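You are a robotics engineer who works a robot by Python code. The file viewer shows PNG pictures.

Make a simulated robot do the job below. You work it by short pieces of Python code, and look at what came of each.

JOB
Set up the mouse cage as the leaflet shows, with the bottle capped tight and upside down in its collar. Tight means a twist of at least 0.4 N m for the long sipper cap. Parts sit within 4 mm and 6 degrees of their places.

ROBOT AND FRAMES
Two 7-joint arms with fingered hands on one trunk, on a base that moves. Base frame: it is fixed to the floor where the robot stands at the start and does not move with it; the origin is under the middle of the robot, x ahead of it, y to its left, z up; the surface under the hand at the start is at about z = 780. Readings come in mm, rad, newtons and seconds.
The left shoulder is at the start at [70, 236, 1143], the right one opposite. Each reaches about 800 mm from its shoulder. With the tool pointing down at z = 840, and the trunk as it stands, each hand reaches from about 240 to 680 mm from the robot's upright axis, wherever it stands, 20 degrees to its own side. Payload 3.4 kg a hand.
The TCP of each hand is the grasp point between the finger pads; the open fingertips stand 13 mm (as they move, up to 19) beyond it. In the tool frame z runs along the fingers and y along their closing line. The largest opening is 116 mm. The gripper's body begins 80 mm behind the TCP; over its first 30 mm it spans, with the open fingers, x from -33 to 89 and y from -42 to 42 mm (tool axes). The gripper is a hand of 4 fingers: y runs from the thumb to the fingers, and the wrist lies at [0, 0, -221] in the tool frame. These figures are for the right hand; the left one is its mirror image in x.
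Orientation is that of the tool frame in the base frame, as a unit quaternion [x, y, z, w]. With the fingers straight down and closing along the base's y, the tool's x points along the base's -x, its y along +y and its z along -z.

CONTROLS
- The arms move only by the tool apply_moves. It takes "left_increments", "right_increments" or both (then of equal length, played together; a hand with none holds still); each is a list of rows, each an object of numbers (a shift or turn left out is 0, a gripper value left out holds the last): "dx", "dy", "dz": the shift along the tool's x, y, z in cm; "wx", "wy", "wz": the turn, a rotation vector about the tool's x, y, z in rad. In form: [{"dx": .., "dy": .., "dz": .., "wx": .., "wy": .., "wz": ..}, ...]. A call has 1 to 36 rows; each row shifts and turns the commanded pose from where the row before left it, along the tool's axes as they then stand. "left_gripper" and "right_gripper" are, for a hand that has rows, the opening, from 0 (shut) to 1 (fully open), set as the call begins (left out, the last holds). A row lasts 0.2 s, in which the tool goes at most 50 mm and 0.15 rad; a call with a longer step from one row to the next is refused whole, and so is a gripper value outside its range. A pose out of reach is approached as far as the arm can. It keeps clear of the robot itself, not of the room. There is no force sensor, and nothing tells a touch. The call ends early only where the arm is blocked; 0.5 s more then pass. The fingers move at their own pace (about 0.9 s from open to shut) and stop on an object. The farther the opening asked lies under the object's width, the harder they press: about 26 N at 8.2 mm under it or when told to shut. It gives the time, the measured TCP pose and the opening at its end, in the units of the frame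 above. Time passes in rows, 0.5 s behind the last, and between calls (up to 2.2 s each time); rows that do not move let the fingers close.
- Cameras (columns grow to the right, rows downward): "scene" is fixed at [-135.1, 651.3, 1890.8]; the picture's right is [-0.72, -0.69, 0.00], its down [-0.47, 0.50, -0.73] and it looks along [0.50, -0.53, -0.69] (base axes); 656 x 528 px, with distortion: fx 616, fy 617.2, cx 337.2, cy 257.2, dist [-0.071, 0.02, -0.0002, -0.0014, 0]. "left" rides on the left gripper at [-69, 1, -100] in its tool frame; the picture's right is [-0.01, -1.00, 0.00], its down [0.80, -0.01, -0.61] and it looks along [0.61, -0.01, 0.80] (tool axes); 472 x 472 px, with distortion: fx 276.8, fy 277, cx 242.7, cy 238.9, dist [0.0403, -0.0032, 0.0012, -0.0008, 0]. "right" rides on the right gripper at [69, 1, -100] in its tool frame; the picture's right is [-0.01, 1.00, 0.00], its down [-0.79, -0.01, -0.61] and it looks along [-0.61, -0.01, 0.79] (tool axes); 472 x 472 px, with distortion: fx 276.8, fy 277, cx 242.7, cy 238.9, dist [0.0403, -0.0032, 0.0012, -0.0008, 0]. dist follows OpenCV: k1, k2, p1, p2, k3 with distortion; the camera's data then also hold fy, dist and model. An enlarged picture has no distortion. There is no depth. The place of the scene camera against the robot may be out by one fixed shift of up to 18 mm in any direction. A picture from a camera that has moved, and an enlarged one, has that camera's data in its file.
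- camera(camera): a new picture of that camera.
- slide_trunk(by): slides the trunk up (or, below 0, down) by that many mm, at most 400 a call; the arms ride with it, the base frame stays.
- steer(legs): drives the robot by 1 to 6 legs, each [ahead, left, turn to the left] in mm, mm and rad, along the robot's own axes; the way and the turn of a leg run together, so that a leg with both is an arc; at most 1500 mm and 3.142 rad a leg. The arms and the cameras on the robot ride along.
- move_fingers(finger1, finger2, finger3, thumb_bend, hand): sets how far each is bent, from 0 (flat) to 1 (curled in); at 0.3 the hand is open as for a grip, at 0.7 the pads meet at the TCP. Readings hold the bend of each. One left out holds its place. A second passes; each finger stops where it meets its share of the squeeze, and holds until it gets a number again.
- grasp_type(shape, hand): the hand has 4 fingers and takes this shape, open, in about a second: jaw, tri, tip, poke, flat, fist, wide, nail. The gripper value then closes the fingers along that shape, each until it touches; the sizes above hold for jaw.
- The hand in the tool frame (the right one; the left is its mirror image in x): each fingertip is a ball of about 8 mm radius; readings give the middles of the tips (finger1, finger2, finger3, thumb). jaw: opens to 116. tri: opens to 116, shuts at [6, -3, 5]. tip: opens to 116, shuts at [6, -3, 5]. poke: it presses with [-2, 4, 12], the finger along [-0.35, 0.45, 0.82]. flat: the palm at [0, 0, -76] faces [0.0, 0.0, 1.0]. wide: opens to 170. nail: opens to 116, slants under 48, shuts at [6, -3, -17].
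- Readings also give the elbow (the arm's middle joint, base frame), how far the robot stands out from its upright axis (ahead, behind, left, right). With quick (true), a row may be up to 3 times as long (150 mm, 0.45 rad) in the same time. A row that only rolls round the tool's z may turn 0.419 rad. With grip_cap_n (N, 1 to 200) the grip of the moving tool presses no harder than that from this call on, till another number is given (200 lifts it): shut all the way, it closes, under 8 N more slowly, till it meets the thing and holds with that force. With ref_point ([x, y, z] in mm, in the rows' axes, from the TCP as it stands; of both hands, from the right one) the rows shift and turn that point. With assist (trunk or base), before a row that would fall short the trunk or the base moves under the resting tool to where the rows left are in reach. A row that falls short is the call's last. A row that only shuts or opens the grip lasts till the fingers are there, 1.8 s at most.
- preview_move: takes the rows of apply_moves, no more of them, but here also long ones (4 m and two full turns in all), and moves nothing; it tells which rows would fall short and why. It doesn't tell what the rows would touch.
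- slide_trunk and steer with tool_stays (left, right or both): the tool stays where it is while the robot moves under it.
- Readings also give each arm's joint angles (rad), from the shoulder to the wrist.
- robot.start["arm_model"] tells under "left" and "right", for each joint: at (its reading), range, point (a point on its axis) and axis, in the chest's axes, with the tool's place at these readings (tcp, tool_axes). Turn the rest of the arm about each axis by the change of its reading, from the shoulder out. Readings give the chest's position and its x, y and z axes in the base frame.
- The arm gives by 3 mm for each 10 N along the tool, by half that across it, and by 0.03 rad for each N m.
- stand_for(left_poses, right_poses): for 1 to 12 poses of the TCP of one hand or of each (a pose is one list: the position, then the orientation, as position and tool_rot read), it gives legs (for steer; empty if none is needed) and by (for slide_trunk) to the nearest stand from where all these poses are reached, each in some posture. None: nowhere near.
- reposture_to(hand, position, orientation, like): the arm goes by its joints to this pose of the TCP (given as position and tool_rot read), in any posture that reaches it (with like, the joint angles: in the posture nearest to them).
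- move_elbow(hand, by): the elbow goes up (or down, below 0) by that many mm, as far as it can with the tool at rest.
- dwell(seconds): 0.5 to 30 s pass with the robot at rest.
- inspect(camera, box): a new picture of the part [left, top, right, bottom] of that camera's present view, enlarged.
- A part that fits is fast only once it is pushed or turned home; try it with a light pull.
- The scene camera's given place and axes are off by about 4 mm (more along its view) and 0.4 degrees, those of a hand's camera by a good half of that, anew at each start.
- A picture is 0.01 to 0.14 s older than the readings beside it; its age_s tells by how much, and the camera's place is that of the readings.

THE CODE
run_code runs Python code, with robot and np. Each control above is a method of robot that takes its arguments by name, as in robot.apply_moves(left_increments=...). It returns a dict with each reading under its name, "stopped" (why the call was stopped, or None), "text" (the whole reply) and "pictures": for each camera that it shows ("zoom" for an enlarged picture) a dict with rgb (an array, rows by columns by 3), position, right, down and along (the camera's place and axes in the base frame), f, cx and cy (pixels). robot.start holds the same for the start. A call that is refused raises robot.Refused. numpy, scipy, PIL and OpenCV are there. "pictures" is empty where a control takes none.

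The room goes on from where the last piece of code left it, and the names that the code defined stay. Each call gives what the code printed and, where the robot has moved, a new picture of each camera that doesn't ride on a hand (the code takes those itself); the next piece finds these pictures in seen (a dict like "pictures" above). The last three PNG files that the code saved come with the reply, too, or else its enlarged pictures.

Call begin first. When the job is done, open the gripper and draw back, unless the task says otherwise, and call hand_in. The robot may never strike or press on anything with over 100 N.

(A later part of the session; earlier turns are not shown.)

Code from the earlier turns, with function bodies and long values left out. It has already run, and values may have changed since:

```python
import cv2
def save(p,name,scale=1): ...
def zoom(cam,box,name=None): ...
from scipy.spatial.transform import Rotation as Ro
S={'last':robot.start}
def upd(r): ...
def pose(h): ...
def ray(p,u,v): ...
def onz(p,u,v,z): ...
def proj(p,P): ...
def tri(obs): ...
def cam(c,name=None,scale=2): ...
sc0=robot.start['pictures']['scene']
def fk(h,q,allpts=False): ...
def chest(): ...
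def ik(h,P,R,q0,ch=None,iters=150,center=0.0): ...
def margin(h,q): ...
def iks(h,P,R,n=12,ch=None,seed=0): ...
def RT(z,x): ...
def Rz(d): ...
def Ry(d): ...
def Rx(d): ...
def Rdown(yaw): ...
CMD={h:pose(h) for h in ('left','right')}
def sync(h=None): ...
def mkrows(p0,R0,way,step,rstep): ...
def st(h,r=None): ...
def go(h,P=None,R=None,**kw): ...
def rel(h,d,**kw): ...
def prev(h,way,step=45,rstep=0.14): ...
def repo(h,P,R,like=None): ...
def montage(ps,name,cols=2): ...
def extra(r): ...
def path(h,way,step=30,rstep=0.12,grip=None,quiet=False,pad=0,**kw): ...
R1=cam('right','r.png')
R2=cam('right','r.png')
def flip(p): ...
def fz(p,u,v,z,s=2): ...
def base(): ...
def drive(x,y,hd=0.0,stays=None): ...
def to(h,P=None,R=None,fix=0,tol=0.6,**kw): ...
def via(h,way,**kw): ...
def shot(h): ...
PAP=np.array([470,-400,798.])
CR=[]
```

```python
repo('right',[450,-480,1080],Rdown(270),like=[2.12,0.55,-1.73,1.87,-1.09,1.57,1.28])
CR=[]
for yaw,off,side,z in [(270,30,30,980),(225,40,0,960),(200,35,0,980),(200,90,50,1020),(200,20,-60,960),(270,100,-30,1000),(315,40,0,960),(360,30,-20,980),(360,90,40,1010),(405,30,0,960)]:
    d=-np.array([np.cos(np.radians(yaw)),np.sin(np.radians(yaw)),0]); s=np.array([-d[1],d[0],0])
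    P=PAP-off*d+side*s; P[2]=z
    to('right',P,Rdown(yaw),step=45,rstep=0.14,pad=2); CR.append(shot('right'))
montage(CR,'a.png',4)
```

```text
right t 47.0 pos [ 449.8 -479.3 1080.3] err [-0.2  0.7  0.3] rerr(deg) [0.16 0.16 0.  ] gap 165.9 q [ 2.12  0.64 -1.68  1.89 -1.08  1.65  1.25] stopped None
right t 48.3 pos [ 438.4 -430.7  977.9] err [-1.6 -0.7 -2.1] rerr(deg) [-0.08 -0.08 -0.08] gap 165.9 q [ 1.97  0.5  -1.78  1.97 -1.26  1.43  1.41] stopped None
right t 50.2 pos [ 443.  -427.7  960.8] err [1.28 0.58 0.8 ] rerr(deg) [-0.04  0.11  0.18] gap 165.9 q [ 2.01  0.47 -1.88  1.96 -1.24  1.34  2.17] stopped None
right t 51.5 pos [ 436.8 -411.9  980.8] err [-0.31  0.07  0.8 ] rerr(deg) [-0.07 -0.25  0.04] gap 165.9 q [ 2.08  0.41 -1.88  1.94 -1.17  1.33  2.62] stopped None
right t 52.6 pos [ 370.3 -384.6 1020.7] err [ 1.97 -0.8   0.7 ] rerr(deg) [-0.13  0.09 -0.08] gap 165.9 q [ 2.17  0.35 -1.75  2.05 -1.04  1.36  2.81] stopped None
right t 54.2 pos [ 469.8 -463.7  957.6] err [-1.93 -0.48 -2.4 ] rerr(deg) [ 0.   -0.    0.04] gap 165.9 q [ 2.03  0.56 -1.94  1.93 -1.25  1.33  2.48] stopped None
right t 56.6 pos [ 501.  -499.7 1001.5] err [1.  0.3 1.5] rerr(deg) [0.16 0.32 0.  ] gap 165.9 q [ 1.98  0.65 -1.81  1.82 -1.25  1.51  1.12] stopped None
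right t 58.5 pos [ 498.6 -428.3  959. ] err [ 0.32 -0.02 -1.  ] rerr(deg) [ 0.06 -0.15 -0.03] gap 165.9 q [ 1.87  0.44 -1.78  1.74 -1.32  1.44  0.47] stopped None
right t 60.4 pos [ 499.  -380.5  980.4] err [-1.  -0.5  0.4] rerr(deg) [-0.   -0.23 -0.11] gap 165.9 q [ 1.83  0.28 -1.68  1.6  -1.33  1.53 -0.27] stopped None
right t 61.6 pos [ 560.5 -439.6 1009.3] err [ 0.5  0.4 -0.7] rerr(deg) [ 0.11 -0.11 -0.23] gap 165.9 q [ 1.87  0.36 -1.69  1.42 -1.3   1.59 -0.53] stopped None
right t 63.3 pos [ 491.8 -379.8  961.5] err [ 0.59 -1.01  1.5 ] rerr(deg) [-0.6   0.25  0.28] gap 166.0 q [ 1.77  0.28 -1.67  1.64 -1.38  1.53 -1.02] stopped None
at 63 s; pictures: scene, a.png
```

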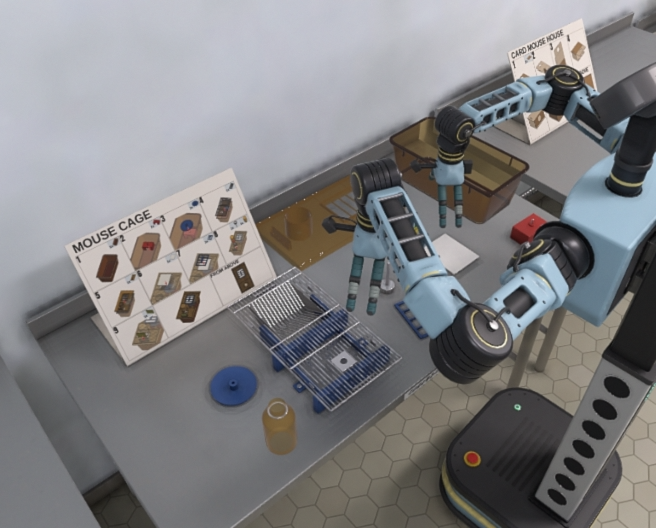

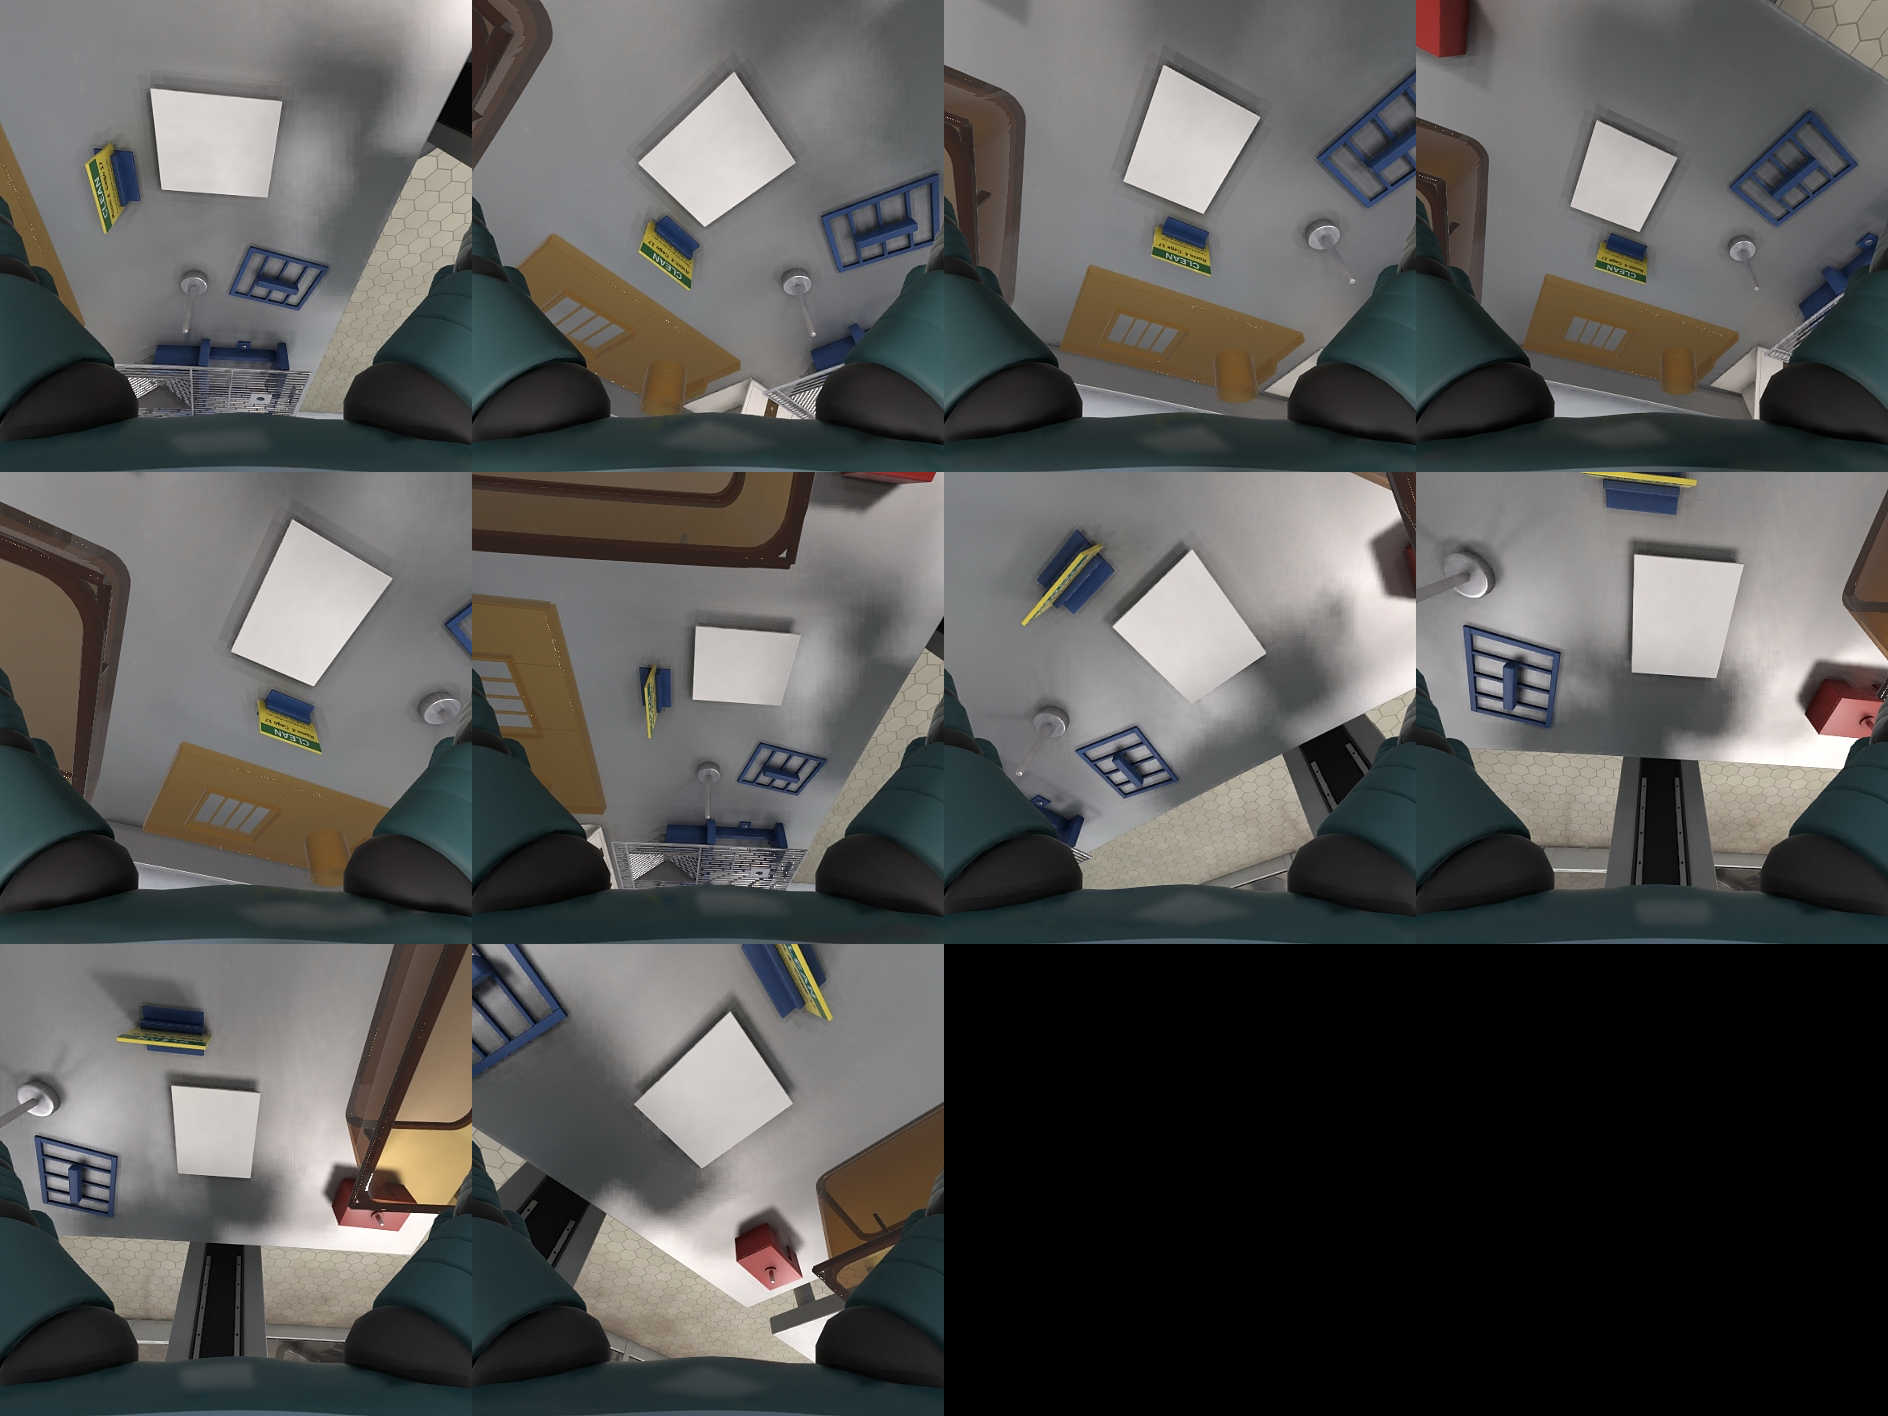

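```python
for P,R in [([400,-390,900],Rdown(200)),([380,-380,920],Ry(15)@Rdown(200)),([440,-390,900],Ry(-20)@Rdown(200))]:
    to('right',[P[0],P[1],960],R,step=45,rstep=0.14,quiet=True)
    to('right',P,R,step=45,pad=2); CR.append(shot('right'))
via('right',[([400,-400,1050],Rdown(225)),([380,-680,1060],Rdown(225))],step=45)
repo('left',[450,-150,1060],Rdown(-90),like=[2.08,1.08,-1.68,2.05,-1.21,1.76,0.99])
CL=[]
for yaw,off,side,z in [(270,30,30,980),(315,40,0,960),(340,35,0,980),(340,90,-50,1020),(340,20,60,960),(270,100,30,1000),(225,40,0,960),(180,30,20,980),(180,90,-40,1010),(135,30,0,960)]:
    d=np.array([np.cos(np.radians(yaw)),np.sin(np.radians(yaw)),0]); s=np.array([-d[1],d[0],0])
    P=PAP-off*d+side*s; P[2]=z
    to('left',P,Rdown(yaw),step=45,rstep=0.14,pad=2); CL.append(shot('left'))
```

```text
EXTRA {'right hand out of reach, approached as far as the arm can': 'row 17 (row 17: joint 7 at its end (1 is at the shoulder); short by 2.0 mm and 0.052 rad)'}
STOPPED None
right t 67.3 pos [ 416.2 -389.4  959.2] err [16.2  0.6 -0.8] rerr(deg) [  0.32   0.17 -26.31] gap 166.0 q [ 1.46  0.36 -1.35  1.97 -1.6   1.76 -3.01] stopped None
Traceback (most recent call last):
  File "code24", line 3, in <module>
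    to('right',[P[0],P[1],960],R,step=45,rstep=0.14,quiet=True)
    ~~^^^^^^^^^^^^^^^^^^^^^^^^^^^^^^^^^^^^^^^^^^^^^^^^^^^^^^^^^
  File "code21", line 5, in to
    go(h,P,R,quiet=True,**kw)
    ~~^^^^^^^^^^^^^^^^^^^^^^^
  File "code4", line 81, in go
    return path(h,[(CMD[h][0] if P is None else P,R)],**kw)
  File "code9", line 13, in path
    print('STOPPED',r['stopped']); CMD[h]=(p,R); st(h); sync(h); raise RuntimeError('move ended short')
                                                                 ^^^^^^^^^^^^^^^^^^^^^^^^^^^^^^^^^^^^^^
RuntimeError: move ended short
at 67 s; pictures: scene
```

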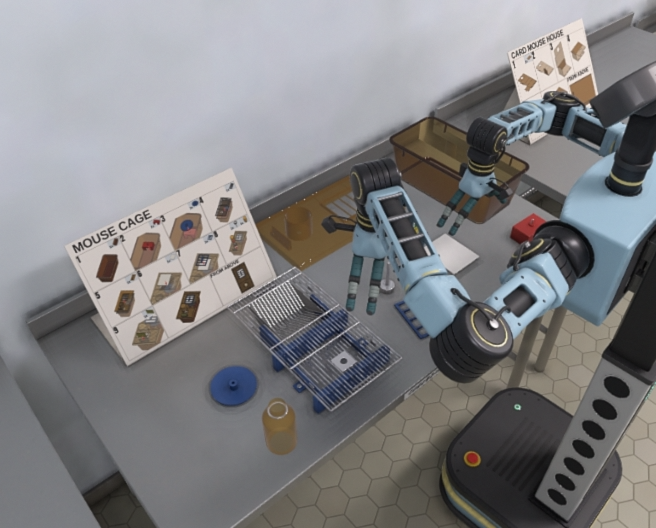

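```python
def twist(R0,R1):
    q=Ro.from_matrix(R0.T@R1).as_quat(); a=2*np.arctan2(q[2],q[3]); return (a+np.pi)%(2*np.pi)-np.pi
def mkway(h,P,R):
    p0,R0=CMD[h]; a=twist(R0,R); sg=1 if h=='right' else -1
    q7=S['last'][h+'_joint angles'][6]
    alt=a-2*np.pi*np.sign(a)
    if abs(a)>1.2 and abs(q7+sg*a)>2.8 and abs(q7+sg*alt)<abs(q7+sg*a):
        sw=Ro.from_matrix(R@(R0@Ro.from_rotvec([0,0,a]).as_matrix()).T).as_rotvec()
        return [(p0+(P-p0)*f,Ro.from_rotvec(sw*f).as_matrix()@R0@Ro.from_rotvec([0,0,alt*f]).as_matrix()) for f in (1/3,2/3,1)]
    return [(P,R)]
def to(h,P=None,R=None,fix=0,tol=0.6,**kw):
    sync(h); P=CMD[h][0].copy() if P is None else np.array(P,float); R=CMD[h][1].copy() if R is None else R
    q=kw.pop('quiet',False)
    path(h,mkway(h,P,R),quiet=True,**kw)
    for k in range(fix):
        p,r=pose(h)
        if np.linalg.norm(p-P)<tol and np.linalg.norm(Ro.from_matrix(r@R.T).as_rotvec())<0.004: break
        sync(h); go(h,P,R,quiet=True)
    if not q: st(h)
via('right',[([420,-400,970],Rdown(90)),([420,-400,970],Rdown(0)),([420,-400,970],Rdown(-90)),([400,-390,960],Rdown(215))],step=45,rstep=0.14)
for P,R in [([400,-390,900],Rdown(215)),([380,-380,920],Ry(15)@Rdown(215)),([440,-390,900],Ry(-20)@Rdown(215))]:
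    to('right',P,R,step=45,pad=2); CR.append(shot('right'))
via('right',[([400,-400,1050],Rdown(225)),([380,-680,1060],Rdown(225))],step=45)
repo('left',[450,-150,1060],Rdown(-90),like=[2.08,1.08,-1.68,2.05,-1.21,1.76,0.99])
CL=[]
for yaw,off,side,z in [(270,30,30,980),(315,40,0,960),(340,35,0,980),(340,90,-50,1020),(340,20,60,960),(270,100,30,1000),(225,40,0,960),(180,30,20,980),(180,90,-40,1010),(135,30,0,960)]:
    d=np.array([np.cos(np.radians(yaw)),np.sin(np.radians(yaw)),0]); s=np.array([-d[1],d[0],0])
    P=PAP-off*d+side*s; P[2]=z
    to('left',P,Rdown(yaw),step=45,rstep=0.14,pad=2); CL.append(shot('left'))
```

```text
right t 76.6 pos [ 396.7 -389.9  960.8] err [-3.3  0.1  0.8] rerr(deg) [ 0.07  0.14 -0.56] gap 166.0 q [ 1.57  0.38 -1.46  2.03 -1.52  1.67  2.62] stopped None
right t 77.5 pos [ 404.  -390.2  899.5] err [ 4.  -0.2 -0.5] rerr(deg) [-0.26 -0.32  0.38] gap 166.0 q [ 1.48  0.39 -1.57  2.02 -1.67  1.58  2.57] stopped None
right t 78.6 pos [ 378.4 -379.4  920.6] err [-1.6  0.6  0.6] rerr(deg) [ 0.2   0.   -0.06] gap 166.0 q [ 1.44  0.34 -1.49  1.87 -1.42  1.65  2.5 ] stopped None
right t 80.3 pos [ 440.9 -388.5  899.8] err [ 0.9  1.5 -0.2] rerr(deg) [-0.14  0.14 -0.03] gap 166.3 q [ 1.54  0.38 -1.67  2.13 -2.    1.56  2.73] stopped None
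right t 83.1 pos [ 380.8 -681.3 1061.6] err [ 0.8 -1.3  1.6] rerr(deg) [ 0.51 -0.04 -0.08] gap 166.3 q [ 1.72  1.45 -1.22  2.28 -1.21  1.93  1.68] stopped None
left t 85.5 pos [ 450.7 -150.9 1060.6] err [ 0.7 -0.9  0.6] rerr(deg) [0.   0.   0.16] gap 169.9 q [ 2.    1.09 -1.6   2.05 -1.22  1.79  1.01] stopped None
left t 88.0 pos [ 499.1 -367.9  979.9] err [-0.9  2.1 -0.1] rerr(deg) [-0.16  0.    0.16] gap 169.9 q [ 1.83  0.34 -1.68  1.65 -1.33  1.53  1.3 ] stopped None
left t 89.7 pos [ 442.2 -372.8  959.4] err [ 0.48 -1.08 -0.6 ] rerr(deg) [ 0.21 -0.09 -0.39] gap 169.9 q [ 1.89  0.36 -1.76  1.88 -1.31  1.42  2.25] stopped None
left t 91.0 pos [ 436.3 -388.9  979.7] err [-0.81 -0.87 -0.3 ] rerr(deg) [-0.07  0.25  0.3 ] gap 169.9 q [ 1.94  0.32 -1.74  1.85 -1.24  1.43  2.71] stopped None
left t 92.2 pos [ 368.3 -413.1 1019.6] err [-0.03  3.1  -0.4 ] rerr(deg) [ 0.34 -0.06 -0.28] gap 169.9 q [ 2.04  0.24 -1.63  1.96 -1.13  1.46  2.9 ] stopped None
left t 94.0 pos [ 471.  -337.4  961.1] err [-0.73 -0.62  1.1 ] rerr(deg) [-0.09  0.13  0.08] gap 169.9 q [ 1.92  0.46 -1.81  1.85 -1.29  1.41  2.57] stopped None
left t 96.2 pos [ 500.6 -300.7  999.1] err [ 0.6 -0.7 -0.9] rerr(deg) [-0.16 -0.16 -0.16] gap 169.9 q [ 1.87  0.56 -1.68  1.78 -1.31  1.57  1.21] stopped None
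left t 98.0 pos [ 498.  -371.5  960.8] err [-0.28  0.22  0.8 ] rerr(deg) [-0.11 -0.04  0.18] gap 169.9 q [ 1.77  0.33 -1.68  1.66 -1.39  1.51  0.53] stopped None
left t 99.9 pos [ 500.1 -421.   979.6] err [ 0.1 -1.  -0.4] rerr(deg) [0.23 0.11 0.  ] gap 169.9 q [ 1.75  0.16 -1.6   1.49 -1.39  1.59 -0.24] stopped None
left t 101.2 pos [ 558.7 -359.9 1010.6] err [-1.3  0.1  0.6] rerr(deg) [-0.34  0.   -0.11] gap 169.9 q [ 1.78  0.27 -1.58  1.35 -1.38  1.65 -0.47] stopped None
left t 102.8 pos [ 491.1 -422.5  959. ] err [-0.11 -1.29 -1.  ] rerr(deg) [ 0.53 -0.22 -0.28] gap 169.9 q [ 1.69  0.17 -1.59  1.54 -1.46  1.58 -0.98] stopped None
at 103 s; pictures: scene
```

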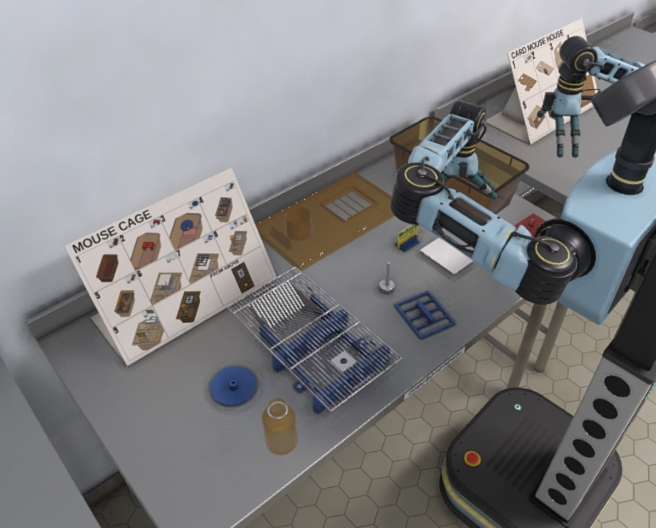

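```python
to('left',[400,-390,960],Rdown(325),step=45,rstep=0.14)
for P,R in [([400,-390,910],Rdown(325)),([380,-400,920],Ry(15)@Rdown(325)),([430,-390,910],Ry(-20)@Rdown(325))]:
    to('left',P,R,step=45,pad=2); CL.append(shot('left'))
to('left',[430,-300,1000],Rdown(300),step=45)
from scipy.ndimage import map_coordinates, gaussian_filter
from scipy.optimize import least_squares
PC=np.array([[405.7,-445,798],[414.9,-346,798],[534.7,-356.4,798],[524.3,-456.2,798]])
def edgepts(p,A,B,n=12,rng=5,sign=None,chan=None,lo=0.12,hi=0.88):
    g=p['rgb'].astype(float); g=g.mean(2) if chan is None else g@np.array(chan,float)
    out=[]
    for t in np.linspace(lo,hi,n):
        X=A+(B-A)*t; uv=proj(p,[X,X+(B-A)*0.01]); d=uv[1]-uv[0]; d/=np.linalg.norm(d); nn=np.array([-d[1],d[0]])
        s=np.arange(-rng,rng+0.01,0.25)
        prof=np.mean([map_coordinates(g,[uv[0,1]+s*nn[1]+k*d[1],uv[0,0]+s*nn[0]+k*d[0]],order=3,mode='nearest',prefilter=False) for k in (-1,0,1)],0)
        gr=np.gradient(prof,s); 
        gg=np.abs(gr) if sign is None else gr*sign
        i=int(np.argmax(gg))
        if i<2 or i>len(s)-3: continue
        w=np.clip(gg[max(0,i-5):i+6]-0.5*gg[i],0,None); sc=(s[max(0,i-5):i+6]*w).sum()/w.sum()
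        out.append((uv[0]+sc*nn,gg[i]))
    return out
obs=[]
for k,p in enumerate(CR+CL):
    c=proj(p,PC.mean(0))[0]
    for e in range(4):
        A,B=PC[e],PC[(e+1)%4]; a,b=proj(p,[A,B]); d=b-a; nn=np.array([-d[1],d[0]]); sg=np.sign(nn@(c-a))
        for uv,g in edgepts(p,A,B,sign=sg):
            if g>6: obs.append((k,e,uv))
print(len(obs))
CAL={'left':np.zeros(6),'right':np.zeros(6)}
def cc(p,x=None):
    if p.get('cal'): return p
    x=CAL[p['hand']] if x is None else x
    B=np.stack([p['right'],p['down'],p['along']],1); q=dict(p); B2=B@Ro.from_rotvec(x[3:]).as_matrix()
    q['position']=p['position']+B@x[:3]; q['right'],q['down'],q['along']=B2.T; q['cal']=True
    return q
ALL=CR+CL
und=[]
for k,e,uv in obs:
    p=ALL[k]; o,d=ray(p,*uv); und.append(np.stack([p['right'],p['down'],p['along']])@d)
und=np.array(und); ks=np.array([o[0] for o in obs]); es=np.array([o[1] for o in obs])
def res(x,pervw=True):
    cx,cy,cz,th,w,l=x[12:18]; Rr=Rz(np.degrees(th))
    C=np.array([[-l/2,-w/2,0],[-l/2,w/2,0],[l/2,w/2,0],[l/2,-w/2,0]])@Rr.T+[cx,cy,cz]
    r=np.zeros(len(obs))
    for k,p in enumerate(ALL):
        xx=(x[:6] if p['hand']=='right' else x[6:12])
        q=cc(p,xx); B=np.stack([q['right'],q['down'],q['along']],1); m=ks==k
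        D=und[m]@B.T; A=C[es[m]]-q['position']; Bb=C[(es[m]+1)%4]-q['position']
        N=np.cross(A,Bb); N/=np.linalg.norm(N,axis=1)[:,None]
        r[m]=(N*D).sum(1)*277
    return np.r_[r,x[:3]/3,x[3:6]/0.006,x[6:9]/3,x[9:12]/0.006]
x0=np.r_[np.zeros(12),470,-401,798,np.radians(-5),100,120]
print('rms0',np.sqrt((res(x0)**2).mean()))
sol=least_squares(res,x0,loss='soft_l1',f_scale=0.5,x_scale=np.r_[[1,1,1,.003,.003,.003]*2,1,1,1,.01,1,1]); x=sol.x
print('right',x[:3],np.degrees(x[3:6]),'left',x[6:9],np.degrees(x[9:12]),'paper',x[12:15],np.degrees(x[15]),x[16:])
r=res(x)[:len(obs)]; print('rms',np.sqrt((r**2).mean()),[round(float(np.sqrt((r[ks==k]**2).mean())),2) for k in range(len(ALL))])
```

```text
left t 108.2 pos [ 400.7 -388.4  958.7] err [ 0.7  1.6 -1.3] rerr(deg) [-0.4   0.25  0.45] gap 169.9 q [ 1.92  0.32 -1.76  1.98 -1.3   1.37  2.57] stopped None
left t 109.4 pos [ 400.7 -389.   909.9] err [ 0.7  1.  -0.1] rerr(deg) [ 0.11 -0.03 -0.02] gap 169.9 q [ 1.84  0.29 -1.85  1.98 -1.41  1.29  2.6 ] stopped None
left t 110.4 pos [ 380.5 -402.1  920.2] err [ 0.5 -2.1  0.2] rerr(deg) [-0.2   0.    0.06] gap 169.9 q [ 1.75  0.26 -1.78  1.83 -1.17  1.39  2.44] stopped None
left t 112.1 pos [ 431.  -390.2  910.1] err [ 1.  -0.2  0.1] rerr(deg) [-0.18 -0.11 -0.02] gap 169.9 q [ 1.94  0.23 -1.94  2.13 -1.75  1.25  2.88] stopped None
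left t 113.8 pos [ 429.4 -301.5  999.7] err [-0.6 -1.5 -0.3] rerr(deg) [ 0.26 -0.02 -0.26] gap 169.9 q [ 2.01  0.63 -1.76  2.07 -1.23  1.47  1.91] stopped None
code26:20: RuntimeWarning: invalid value encountered in scalar divide
  w=np.clip(gg[max(0,i-5):i+6]-0.5*gg[i],0,None); sc=(s[max(0,i-5):i+6]*w).sum()/w.sum()
1169
rms0 1.9498754938273966
right [ 0.34 -1.81  0.27] [ 0.19 -0.03 -0.14] left [-0.77  0.    2.01] [ 0.09  0.31 -0.05] paper [ 467.56 -402.5   794.43] -5.258085662625368 [100.08 120.11]
rms 0.689585327921999 [0.66, 0.45, 0.93, 0.56, 1.23, 0.61, 0.1, 1.06, 0.7, 0.24, 1.21, 0.25, 0.59, 0.51, 0.36, 0.34, 0.4, 0.76, 0.37, 0.82, 0.8, 0.29, 0.78, 1.06, 0.68, 0.2]
at 114 s; pictures: scene
```

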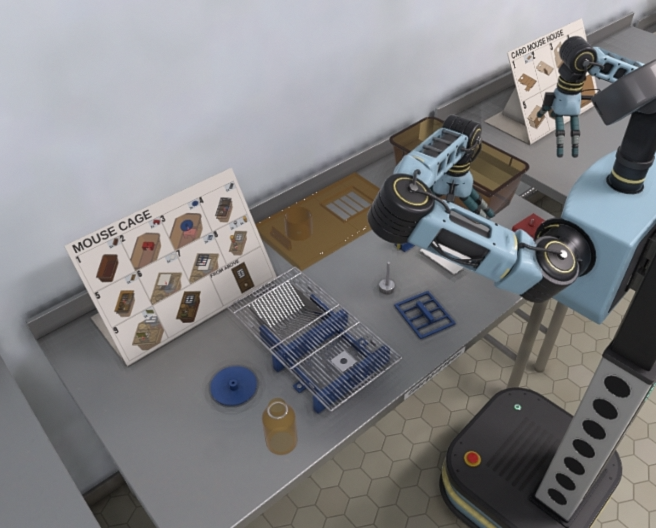

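```python
CAL['right']=x[:6].copy(); CAL['left']=x[6:12].copy(); PAPER=x[12:18].copy()
def shot(h,name=None,scale=2):
    p=cam(h); p['tp'],p['tR']=pose(h); p['hand']=h
    if name: save(p,name,scale)
    return cc(p)
def zshot(h,box,name=None,scale=2):
    p=zoom(h,box); p['hand']=h
    if h!='scene': p['tp'],p['tR']=pose(h); p=cc(p)
    if name: save(p,name,scale)
    return p
def zat(h,X,half,name=None,scale=2):
    p=shot(h) if h!='scene' else sc0
    u,v=proj(p,X)[0]; W,H=(472,472) if h!='scene' else (656,528); hw=half*W/H
    u=np.clip(u,hw,W-hw); v=np.clip(v,half,H-half)
    return zshot(h,[round(u-hw),round(v-half),round(u+hw),round(v+half)],name,scale)
for n in ('L0','L1','L2','L3','L4','L5','L6','R0','R1','R2'):
    g=globals(); g[n]['hand']='left' if n[0]=='L' else 'right'; g[n]=cc(g[n])
CR=[cc(p) for p in CR]; CL=[cc(p) for p in CL]
to('left',[400,-100,1060],Rdown(270),step=45)
to('right',[540,-650,1050],Rdown(180),step=45,pad=2)
T1=shot('right','a.png')
to('right',[640,-650,1030],Rdown(360),step=45,pad=2)
T2=shot('right','b.png')
```

```text
left t 115.3 pos [ 400.5  -97.9 1062.6] err [0.5 2.1 2.6] rerr(deg) [-0.24 -0.08  0.16] gap 169.9 q [ 2.09  1.36 -1.63  2.23 -1.2   1.85  0.93] stopped None
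right t 117.4 pos [ 538.  -651.3 1050.1] err [-2.  -1.3  0.1] rerr(deg) [ 0.   -0.11  0.11] gap 166.5 q [ 1.77  0.96 -1.43  1.67 -1.43  1.85  2.3 ] stopped None
right t 123.3 pos [ 640.3 -649.7 1030. ] err [0.3 0.3 0. ] rerr(deg) [ 0.23  0.11 -0.11] gap 166.6 q [ 1.69  0.62 -1.41  1.08 -1.59  1.82 -1.11] stopped None
at 123 s; pictures: scene, a.png, b.png
```

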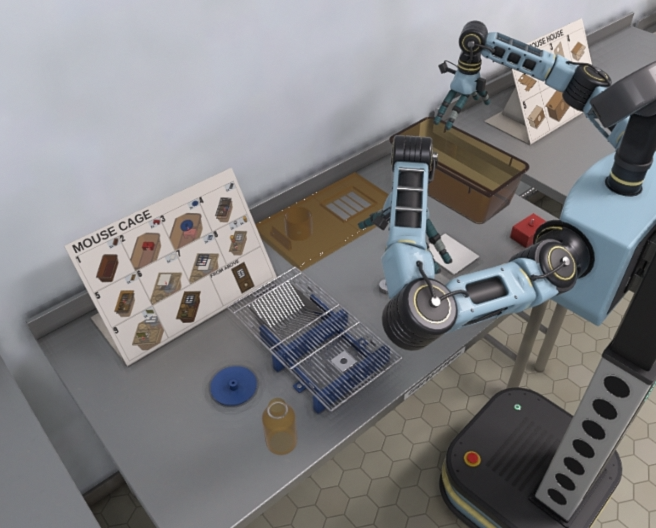

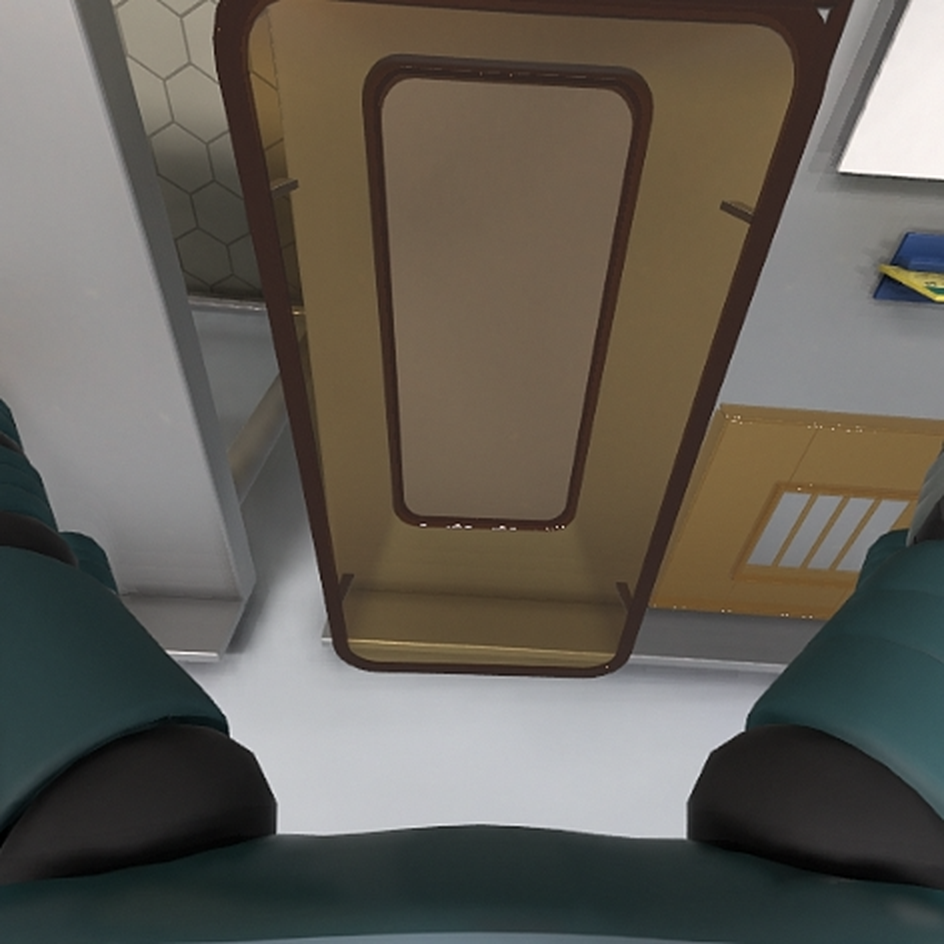

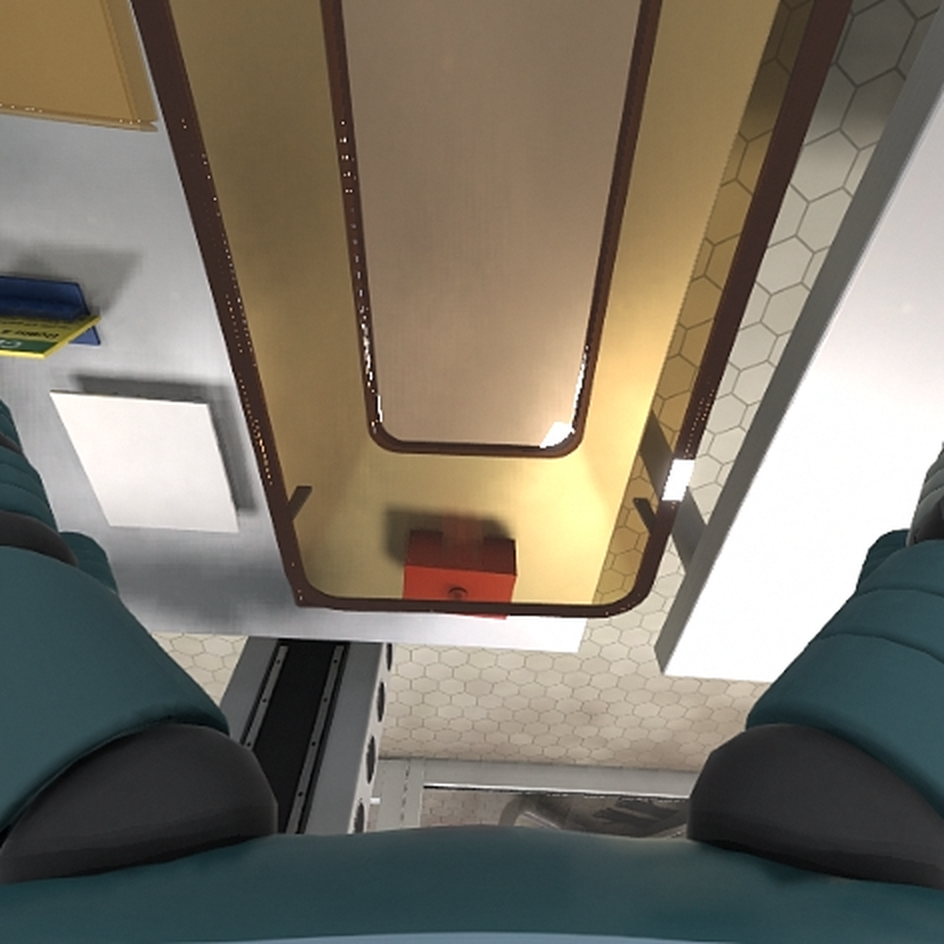

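```python
to('right',[600,-660,1100],Rdown(265),step=45,pad=2)
T3=shot('right','b.png')
def frame(cx,cy,cz,deg):
    return lambda L: np.array(L,float)@Rz(deg).T+np.array([cx,cy,cz])
def ortho(p,c,deg,z,half,ppm=3,grid=20):
    # top view: picture right = -y(local), up = +x(local)
    hx,hy=half if hasattr(half,'__len__') else (half,half)
    xs=np.arange(hx,-hx,-1/ppm); ys=np.arange(hy,-hy,-1/ppm)
    Y,X=np.meshgrid(ys,xs); W=frame(c[0],c[1],z,deg)(np.stack([X.ravel(),Y.ravel(),0*X.ravel()],1))
    uv=proj(p,W).astype(np.float32); bad=(W-p['position'])@p['along']<20; uv[bad]=-10
    im=cv2.remap(p['rgb'],uv[:,0].reshape(X.shape),uv[:,1].reshape(X.shape),cv2.INTER_CUBIC)
    if grid:
        ov=im.copy()
        for g in np.arange(-(hx//grid)*grid,hx+1,grid):
            r=int(round((hx-g)*ppm)); cv2.line(ov,(0,r),(im.shape[1],r),(0,255,255) if g else (255,0,0),1); cv2.putText(im,str(int(g)),(1,r-2),0,0.35,(255,255,0),1); cv2.putText(ov,str(int(g)),(1,r-2),0,0.35,(255,255,0),1)
        for g in np.arange(-(hy//grid)*grid,hy+1,grid):
            r=int(round((hy-g)*ppm)); cv2.line(ov,(r,0),(r,im.shape[0]),(0,255,255) if g else (255,0,0),1); cv2.putText(im,str(int(g)),(r+2,10),0,0.35,(255,255,0),1); cv2.putText(ov,str(int(g)),(r+2,10),0,0.35,(255,255,0),1)
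        im=cv2.addWeighted(ov,0.35,im,0.65,0)
    return im
print(tri([(R1,632/2,172/2),(R2,457/2,386/2),(T2,297/2,604/2)]))
montage([ortho(p,(630,-648),-5.3,910,(200,120),2) for p in (R1,T1,T2,T3)],'a.png',4)
```

```text
right t 126.6 pos [ 600.3 -659.  1098.9] err [ 0.3  1.  -1.1] rerr(deg) [-0.49  0.02 -0.43] gap 166.6 q [ 1.92  0.72 -1.54  1.22 -1.42  1.9   0.62] stopped None
(array([ 453.27, -535.36,  911.64]), [1.9, 0.7, 2.4])
at 127 s; pictures: scene, b.png, a.png
```

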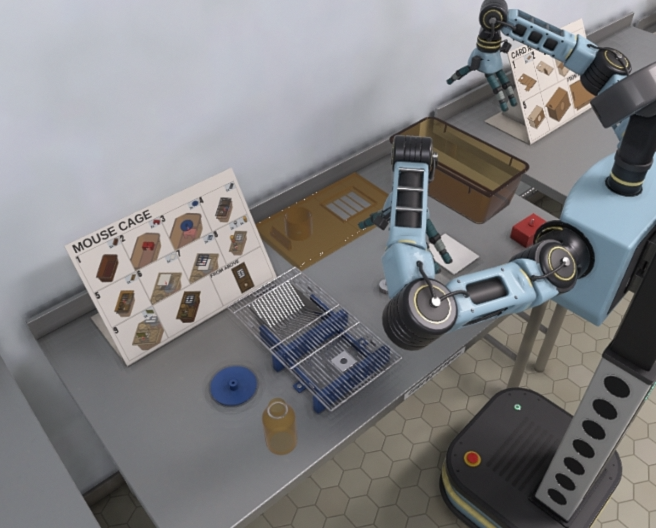

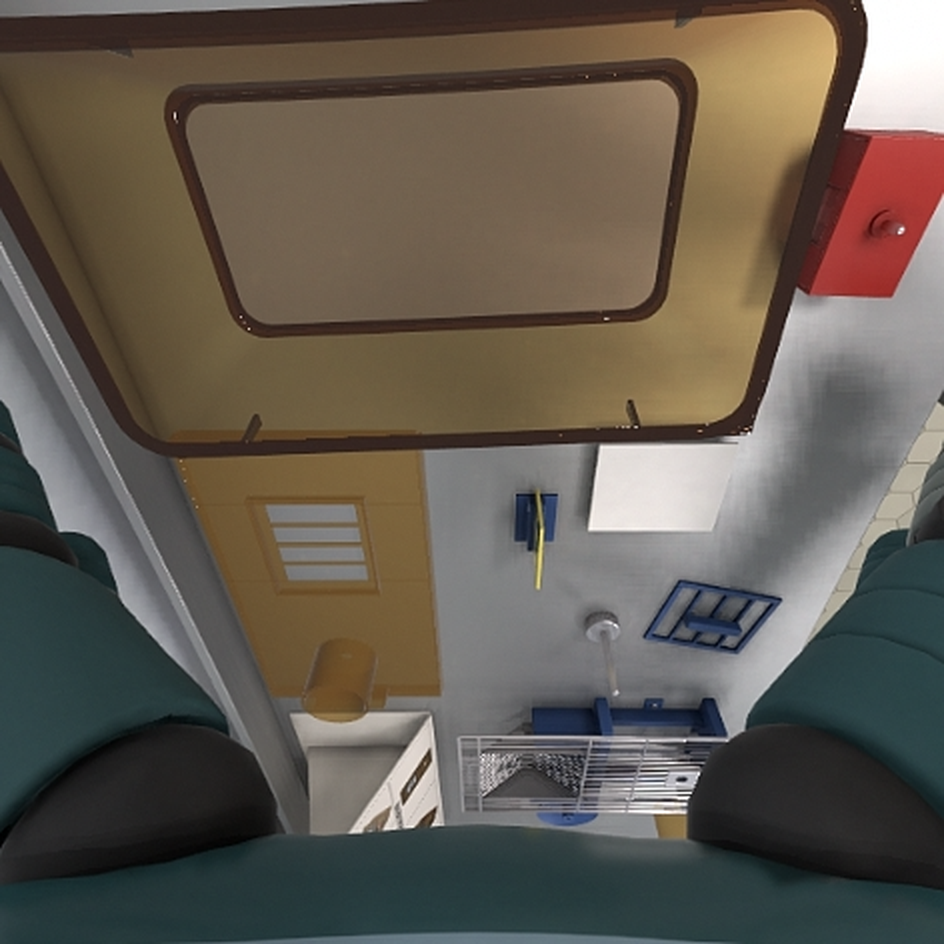

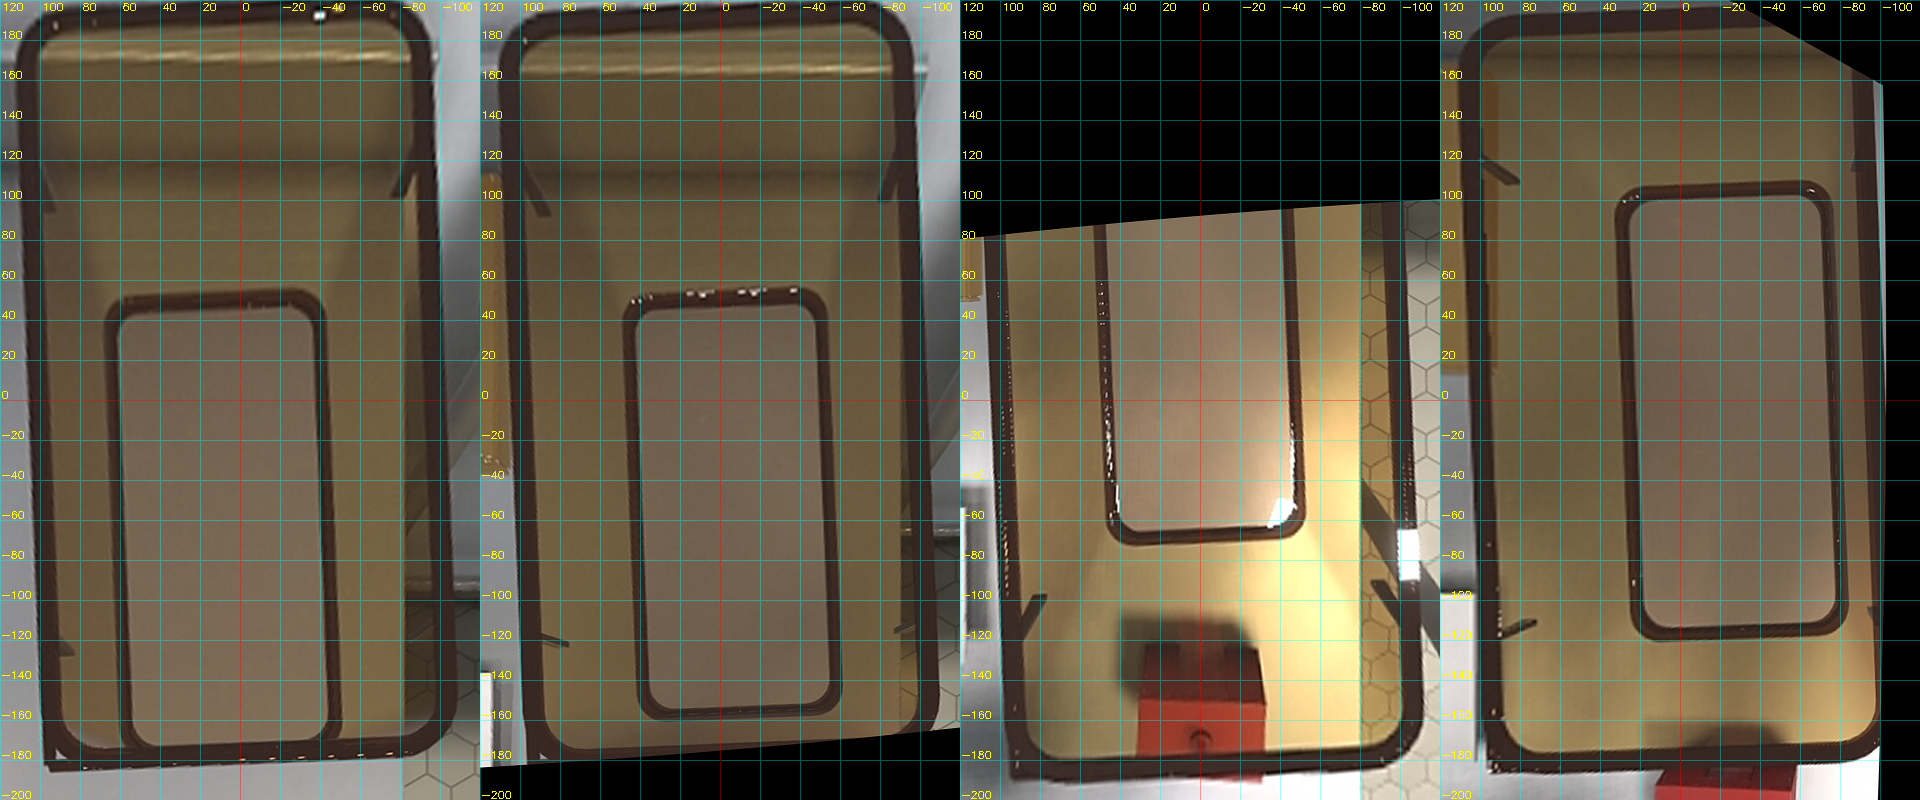

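```python
def fitedges(model,x0,pics,rngs=(6,3,2),n=14,gmin=5,chan=None,prior=None,verbose=True,lo=0.12,hi=0.88,vmax=400):
    # model(x,p)-> list of (A,B,brightpoint or None)
    x=np.array(x0,float)
    for rng in rngs:
        ob=[]
        for k,p in enumerate(pics):
            for e,ed in enumerate(model(x,p)):
                if ed is None: continue
                A,B,C=ed
                if min((A-p['position'])@p['along'],(B-p['position'])@p['along'])<15: continue
                sg=None
                if C is not None:
                    M=(A+B)/2; a,b,c=proj(p,[M,M+(B-A)*0.01,M+(C-M)/np.linalg.norm(C-M)]); d=b-a; sg=np.sign(np.array([-d[1],d[0]])@(c-a))
                with np.errstate(all='ignore'): pts=edgepts(p,A,B,n=n,rng=rng*p['f']/277 if p['f']<500 else rng*2,sign=sg,chan=chan,lo=lo,hi=hi)
                H,W=p['rgb'].shape[:2]
                for uv,g in pts:
                    if g>gmin and 3<uv[0]<W-3 and 3<uv[1]<(vmax if abs(p['f']-276.8)<1 else H-3): ob.append((k,e,ray(p,*uv)[1],uv))
        def rs(x):
            ms=[model(x,p) for p in pics]; r=[]
            for k,e,d,uv in ob:
                A,B,_=ms[k][e]; o=pics[k]['position']; N=np.cross(A-o,B-o); r.append(N@d/np.linalg.norm(N)*277)
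            return np.r_[r,prior(x)] if prior else np.array(r)
        s=least_squares(rs,x,loss='cauchy',f_scale=0.6); x=s.x
    r=rs(x)[:len(ob)]
    if verbose: print('n',len(ob),'med',np.median(np.abs(r)).round(2),'x',x)
    return x,ob
def tubmodel(x,p):
    cx,cy,z,deg,lo,wo,li,wi,lf,wf,zf=x; F=frame(cx,cy,0,deg); cl=(p['position']-[cx,cy,0])@Rz(deg); out=[]; t=3.5
    for ax,s in [(0,1),(0,-1),(1,1),(1,-1)]:
        def mk(l,w,zz,br):
            h=[l/2,w/2]; a=np.zeros(3); b=np.zeros(3); a[ax]=b[ax]=s*h[ax]; a[1-ax]=-(h[1-ax]-20); b[1-ax]=h[1-ax]-20; a[2]=b[2]=zz
            c=(a+b)/2; c[ax]+=s*br; return F(a),F(b),F(c)
        outside=cl[ax]*s>[lo,wo][ax]/2
        out.append(mk(lo,wo,z-(t if outside else 0),5))
        out.append(mk(li,wi,z-(0 if outside else t),-5))
        out.append(mk(lf,wf,zf,-5))
    return out
xt,ob=fitedges(tubmodel,[637,-648,910,-3.1,378,208,362,190,300,130,783],[R1,T1,T2,T3,CR[5],CR[8]],rngs=(6,4,2.5))
def draw(p,segs,col=(0,255,0),scale=2,im=None):
    if im is None: im=cv2.resize(p['rgb'],None,fx=scale,fy=scale,interpolation=cv2.INTER_CUBIC)
    for s in segs:
        if s is None: continue
        A,B=np.array(s[0],float),np.array(s[1],float); X=A+(B-A)*np.linspace(0,1,12)[:,None]; X=X[(X-p['position'])@p['along']>15]
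        if len(X)<2: continue
        uv=(proj(p,X)+0.5)*scale-0.5
        if np.abs(uv).max()>1e4: continue
        cv2.polylines(im,[np.round(uv*8).astype(np.int32)],False,col,1,cv2.LINE_AA,3)
    return im
montage([draw(p,tubmodel(xt,p)) for p in (T1,T3)],'a.png')
```

```text
n 621 med 0.3 x [ 635.3  -647.83  915.48   -3.05  373.91  203.82  355.5   184.87  307.99  138.75  782.56]
at 127 s; pictures: a.png
```

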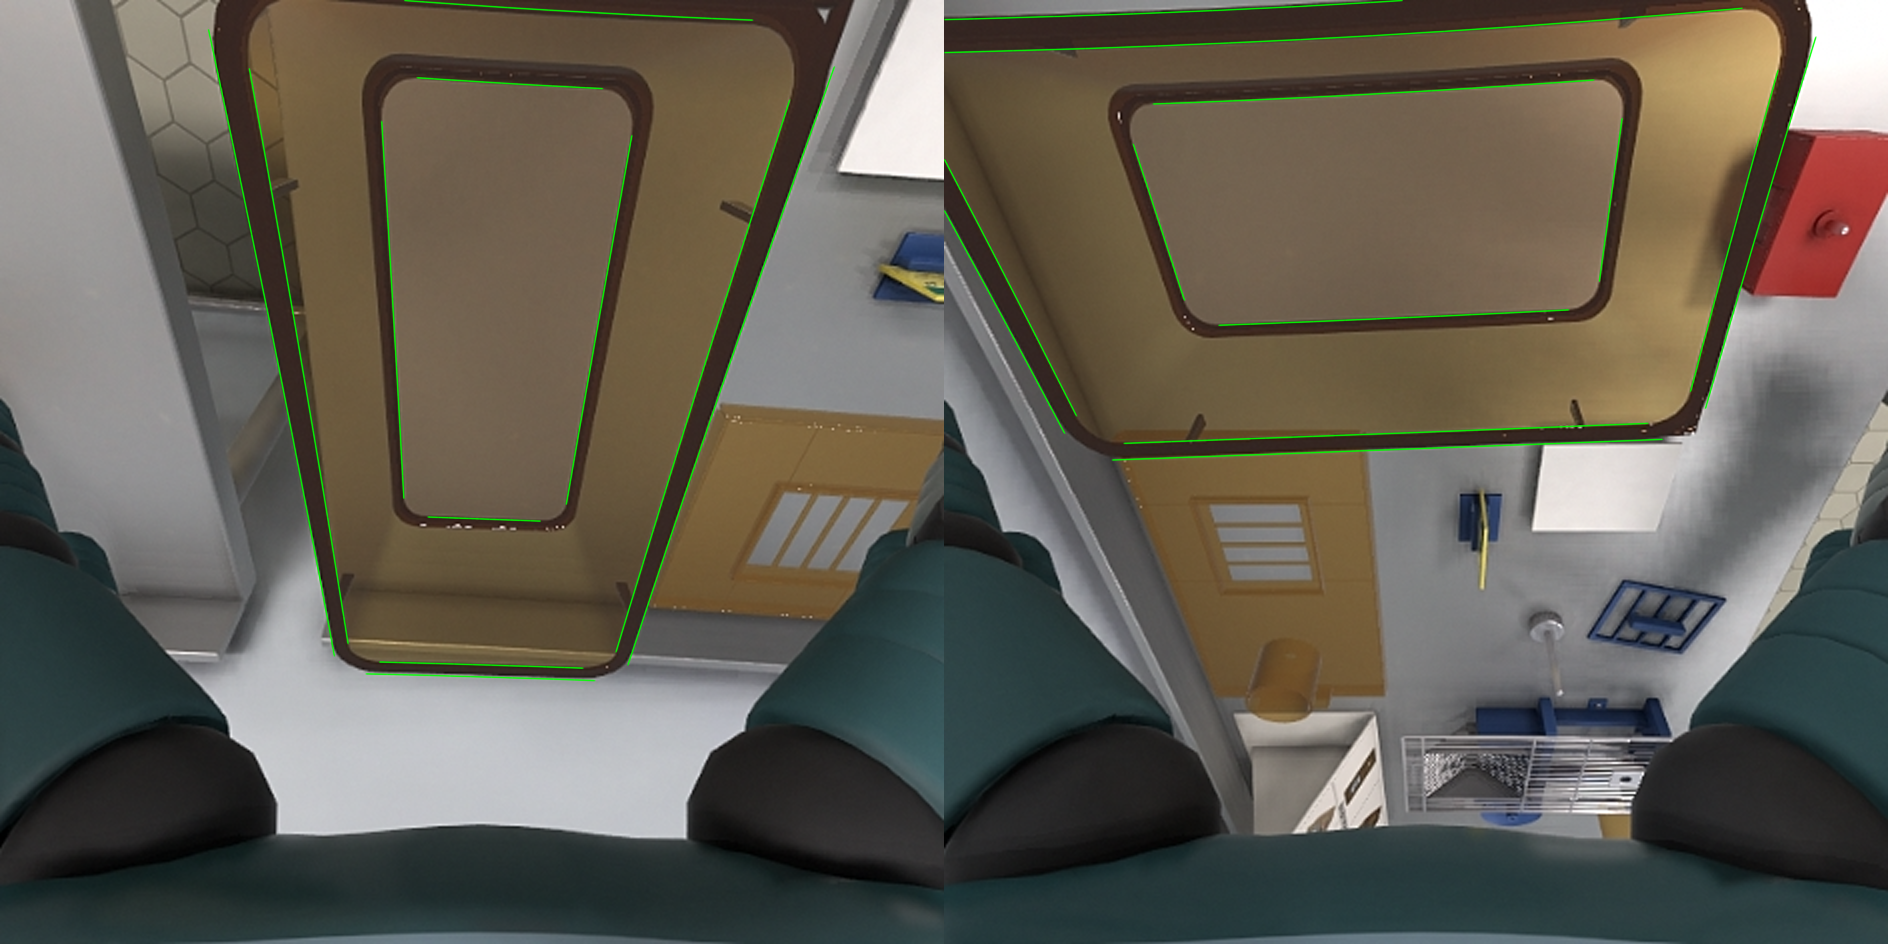

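```python
TUB=xt.copy()
HUT0=np.array([358,-622,820.])
via('right',[([420,-660,1020],Rdown(265)),([330,-670,930],Rdown(265))],step=45,pad=2)
H1=shot('right'); H1z=zat('right',HUT0,85)
to('right',[320,-560,930],Rdown(445),step=45,pad=2)
H2=shot('right'); H2z=zat('right',HUT0,85)
to('right',[390,-625,960],Rdown(355),step=45,pad=2)
H3=shot('right'); H3z=zat('right',HUT0,85)
montage([H1,H2,H3,H1z,H2z,H3z],'a.png',3)
```

```text
EXTRA {'right hand out of reach, approached as far as the arm can': 'row 8 (row 8: joint 4 at its end (1 is at the shoulder); short by 34.0 mm and 0.0 rad)'}
STOPPED None
right t 128.8 pos [ 353.4 -668.6  952.1] err [23.4  1.4 22.1] rerr(deg) [ 0.16 -0.01  0.22] gap 166.6 q [ 1.71  1.6  -1.58  2.52 -1.47  1.65  1.  ] stopped None
Traceback (most recent call last):
  File "code30", line 4, in <module>
    via('right',[([420,-660,1020],Rdown(265)),([330,-670,930],Rdown(265))],step=45,pad=2)
    ~~~^^^^^^^^^^^^^^^^^^^^^^^^^^^^^^^^^^^^^^^^^^^^^^^^^^^^^^^^^^^^^^^^^^^^^^^^^^^^^^^^^^
  File "code21", line 12, in via
    sync(h); return path(h,way,**kw)
                    ~~~~^^^^^^^^^^^^
  File "code9", line 13, in path
    print('STOPPED',r['stopped']); CMD[h]=(p,R); st(h); sync(h); raise RuntimeError('move ended short')
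                                                                 ^^^^^^^^^^^^^^^^^^^^^^^^^^^^^^^^^^^^^^
RuntimeError: move ended short
at 129 s; pictures: scene
```

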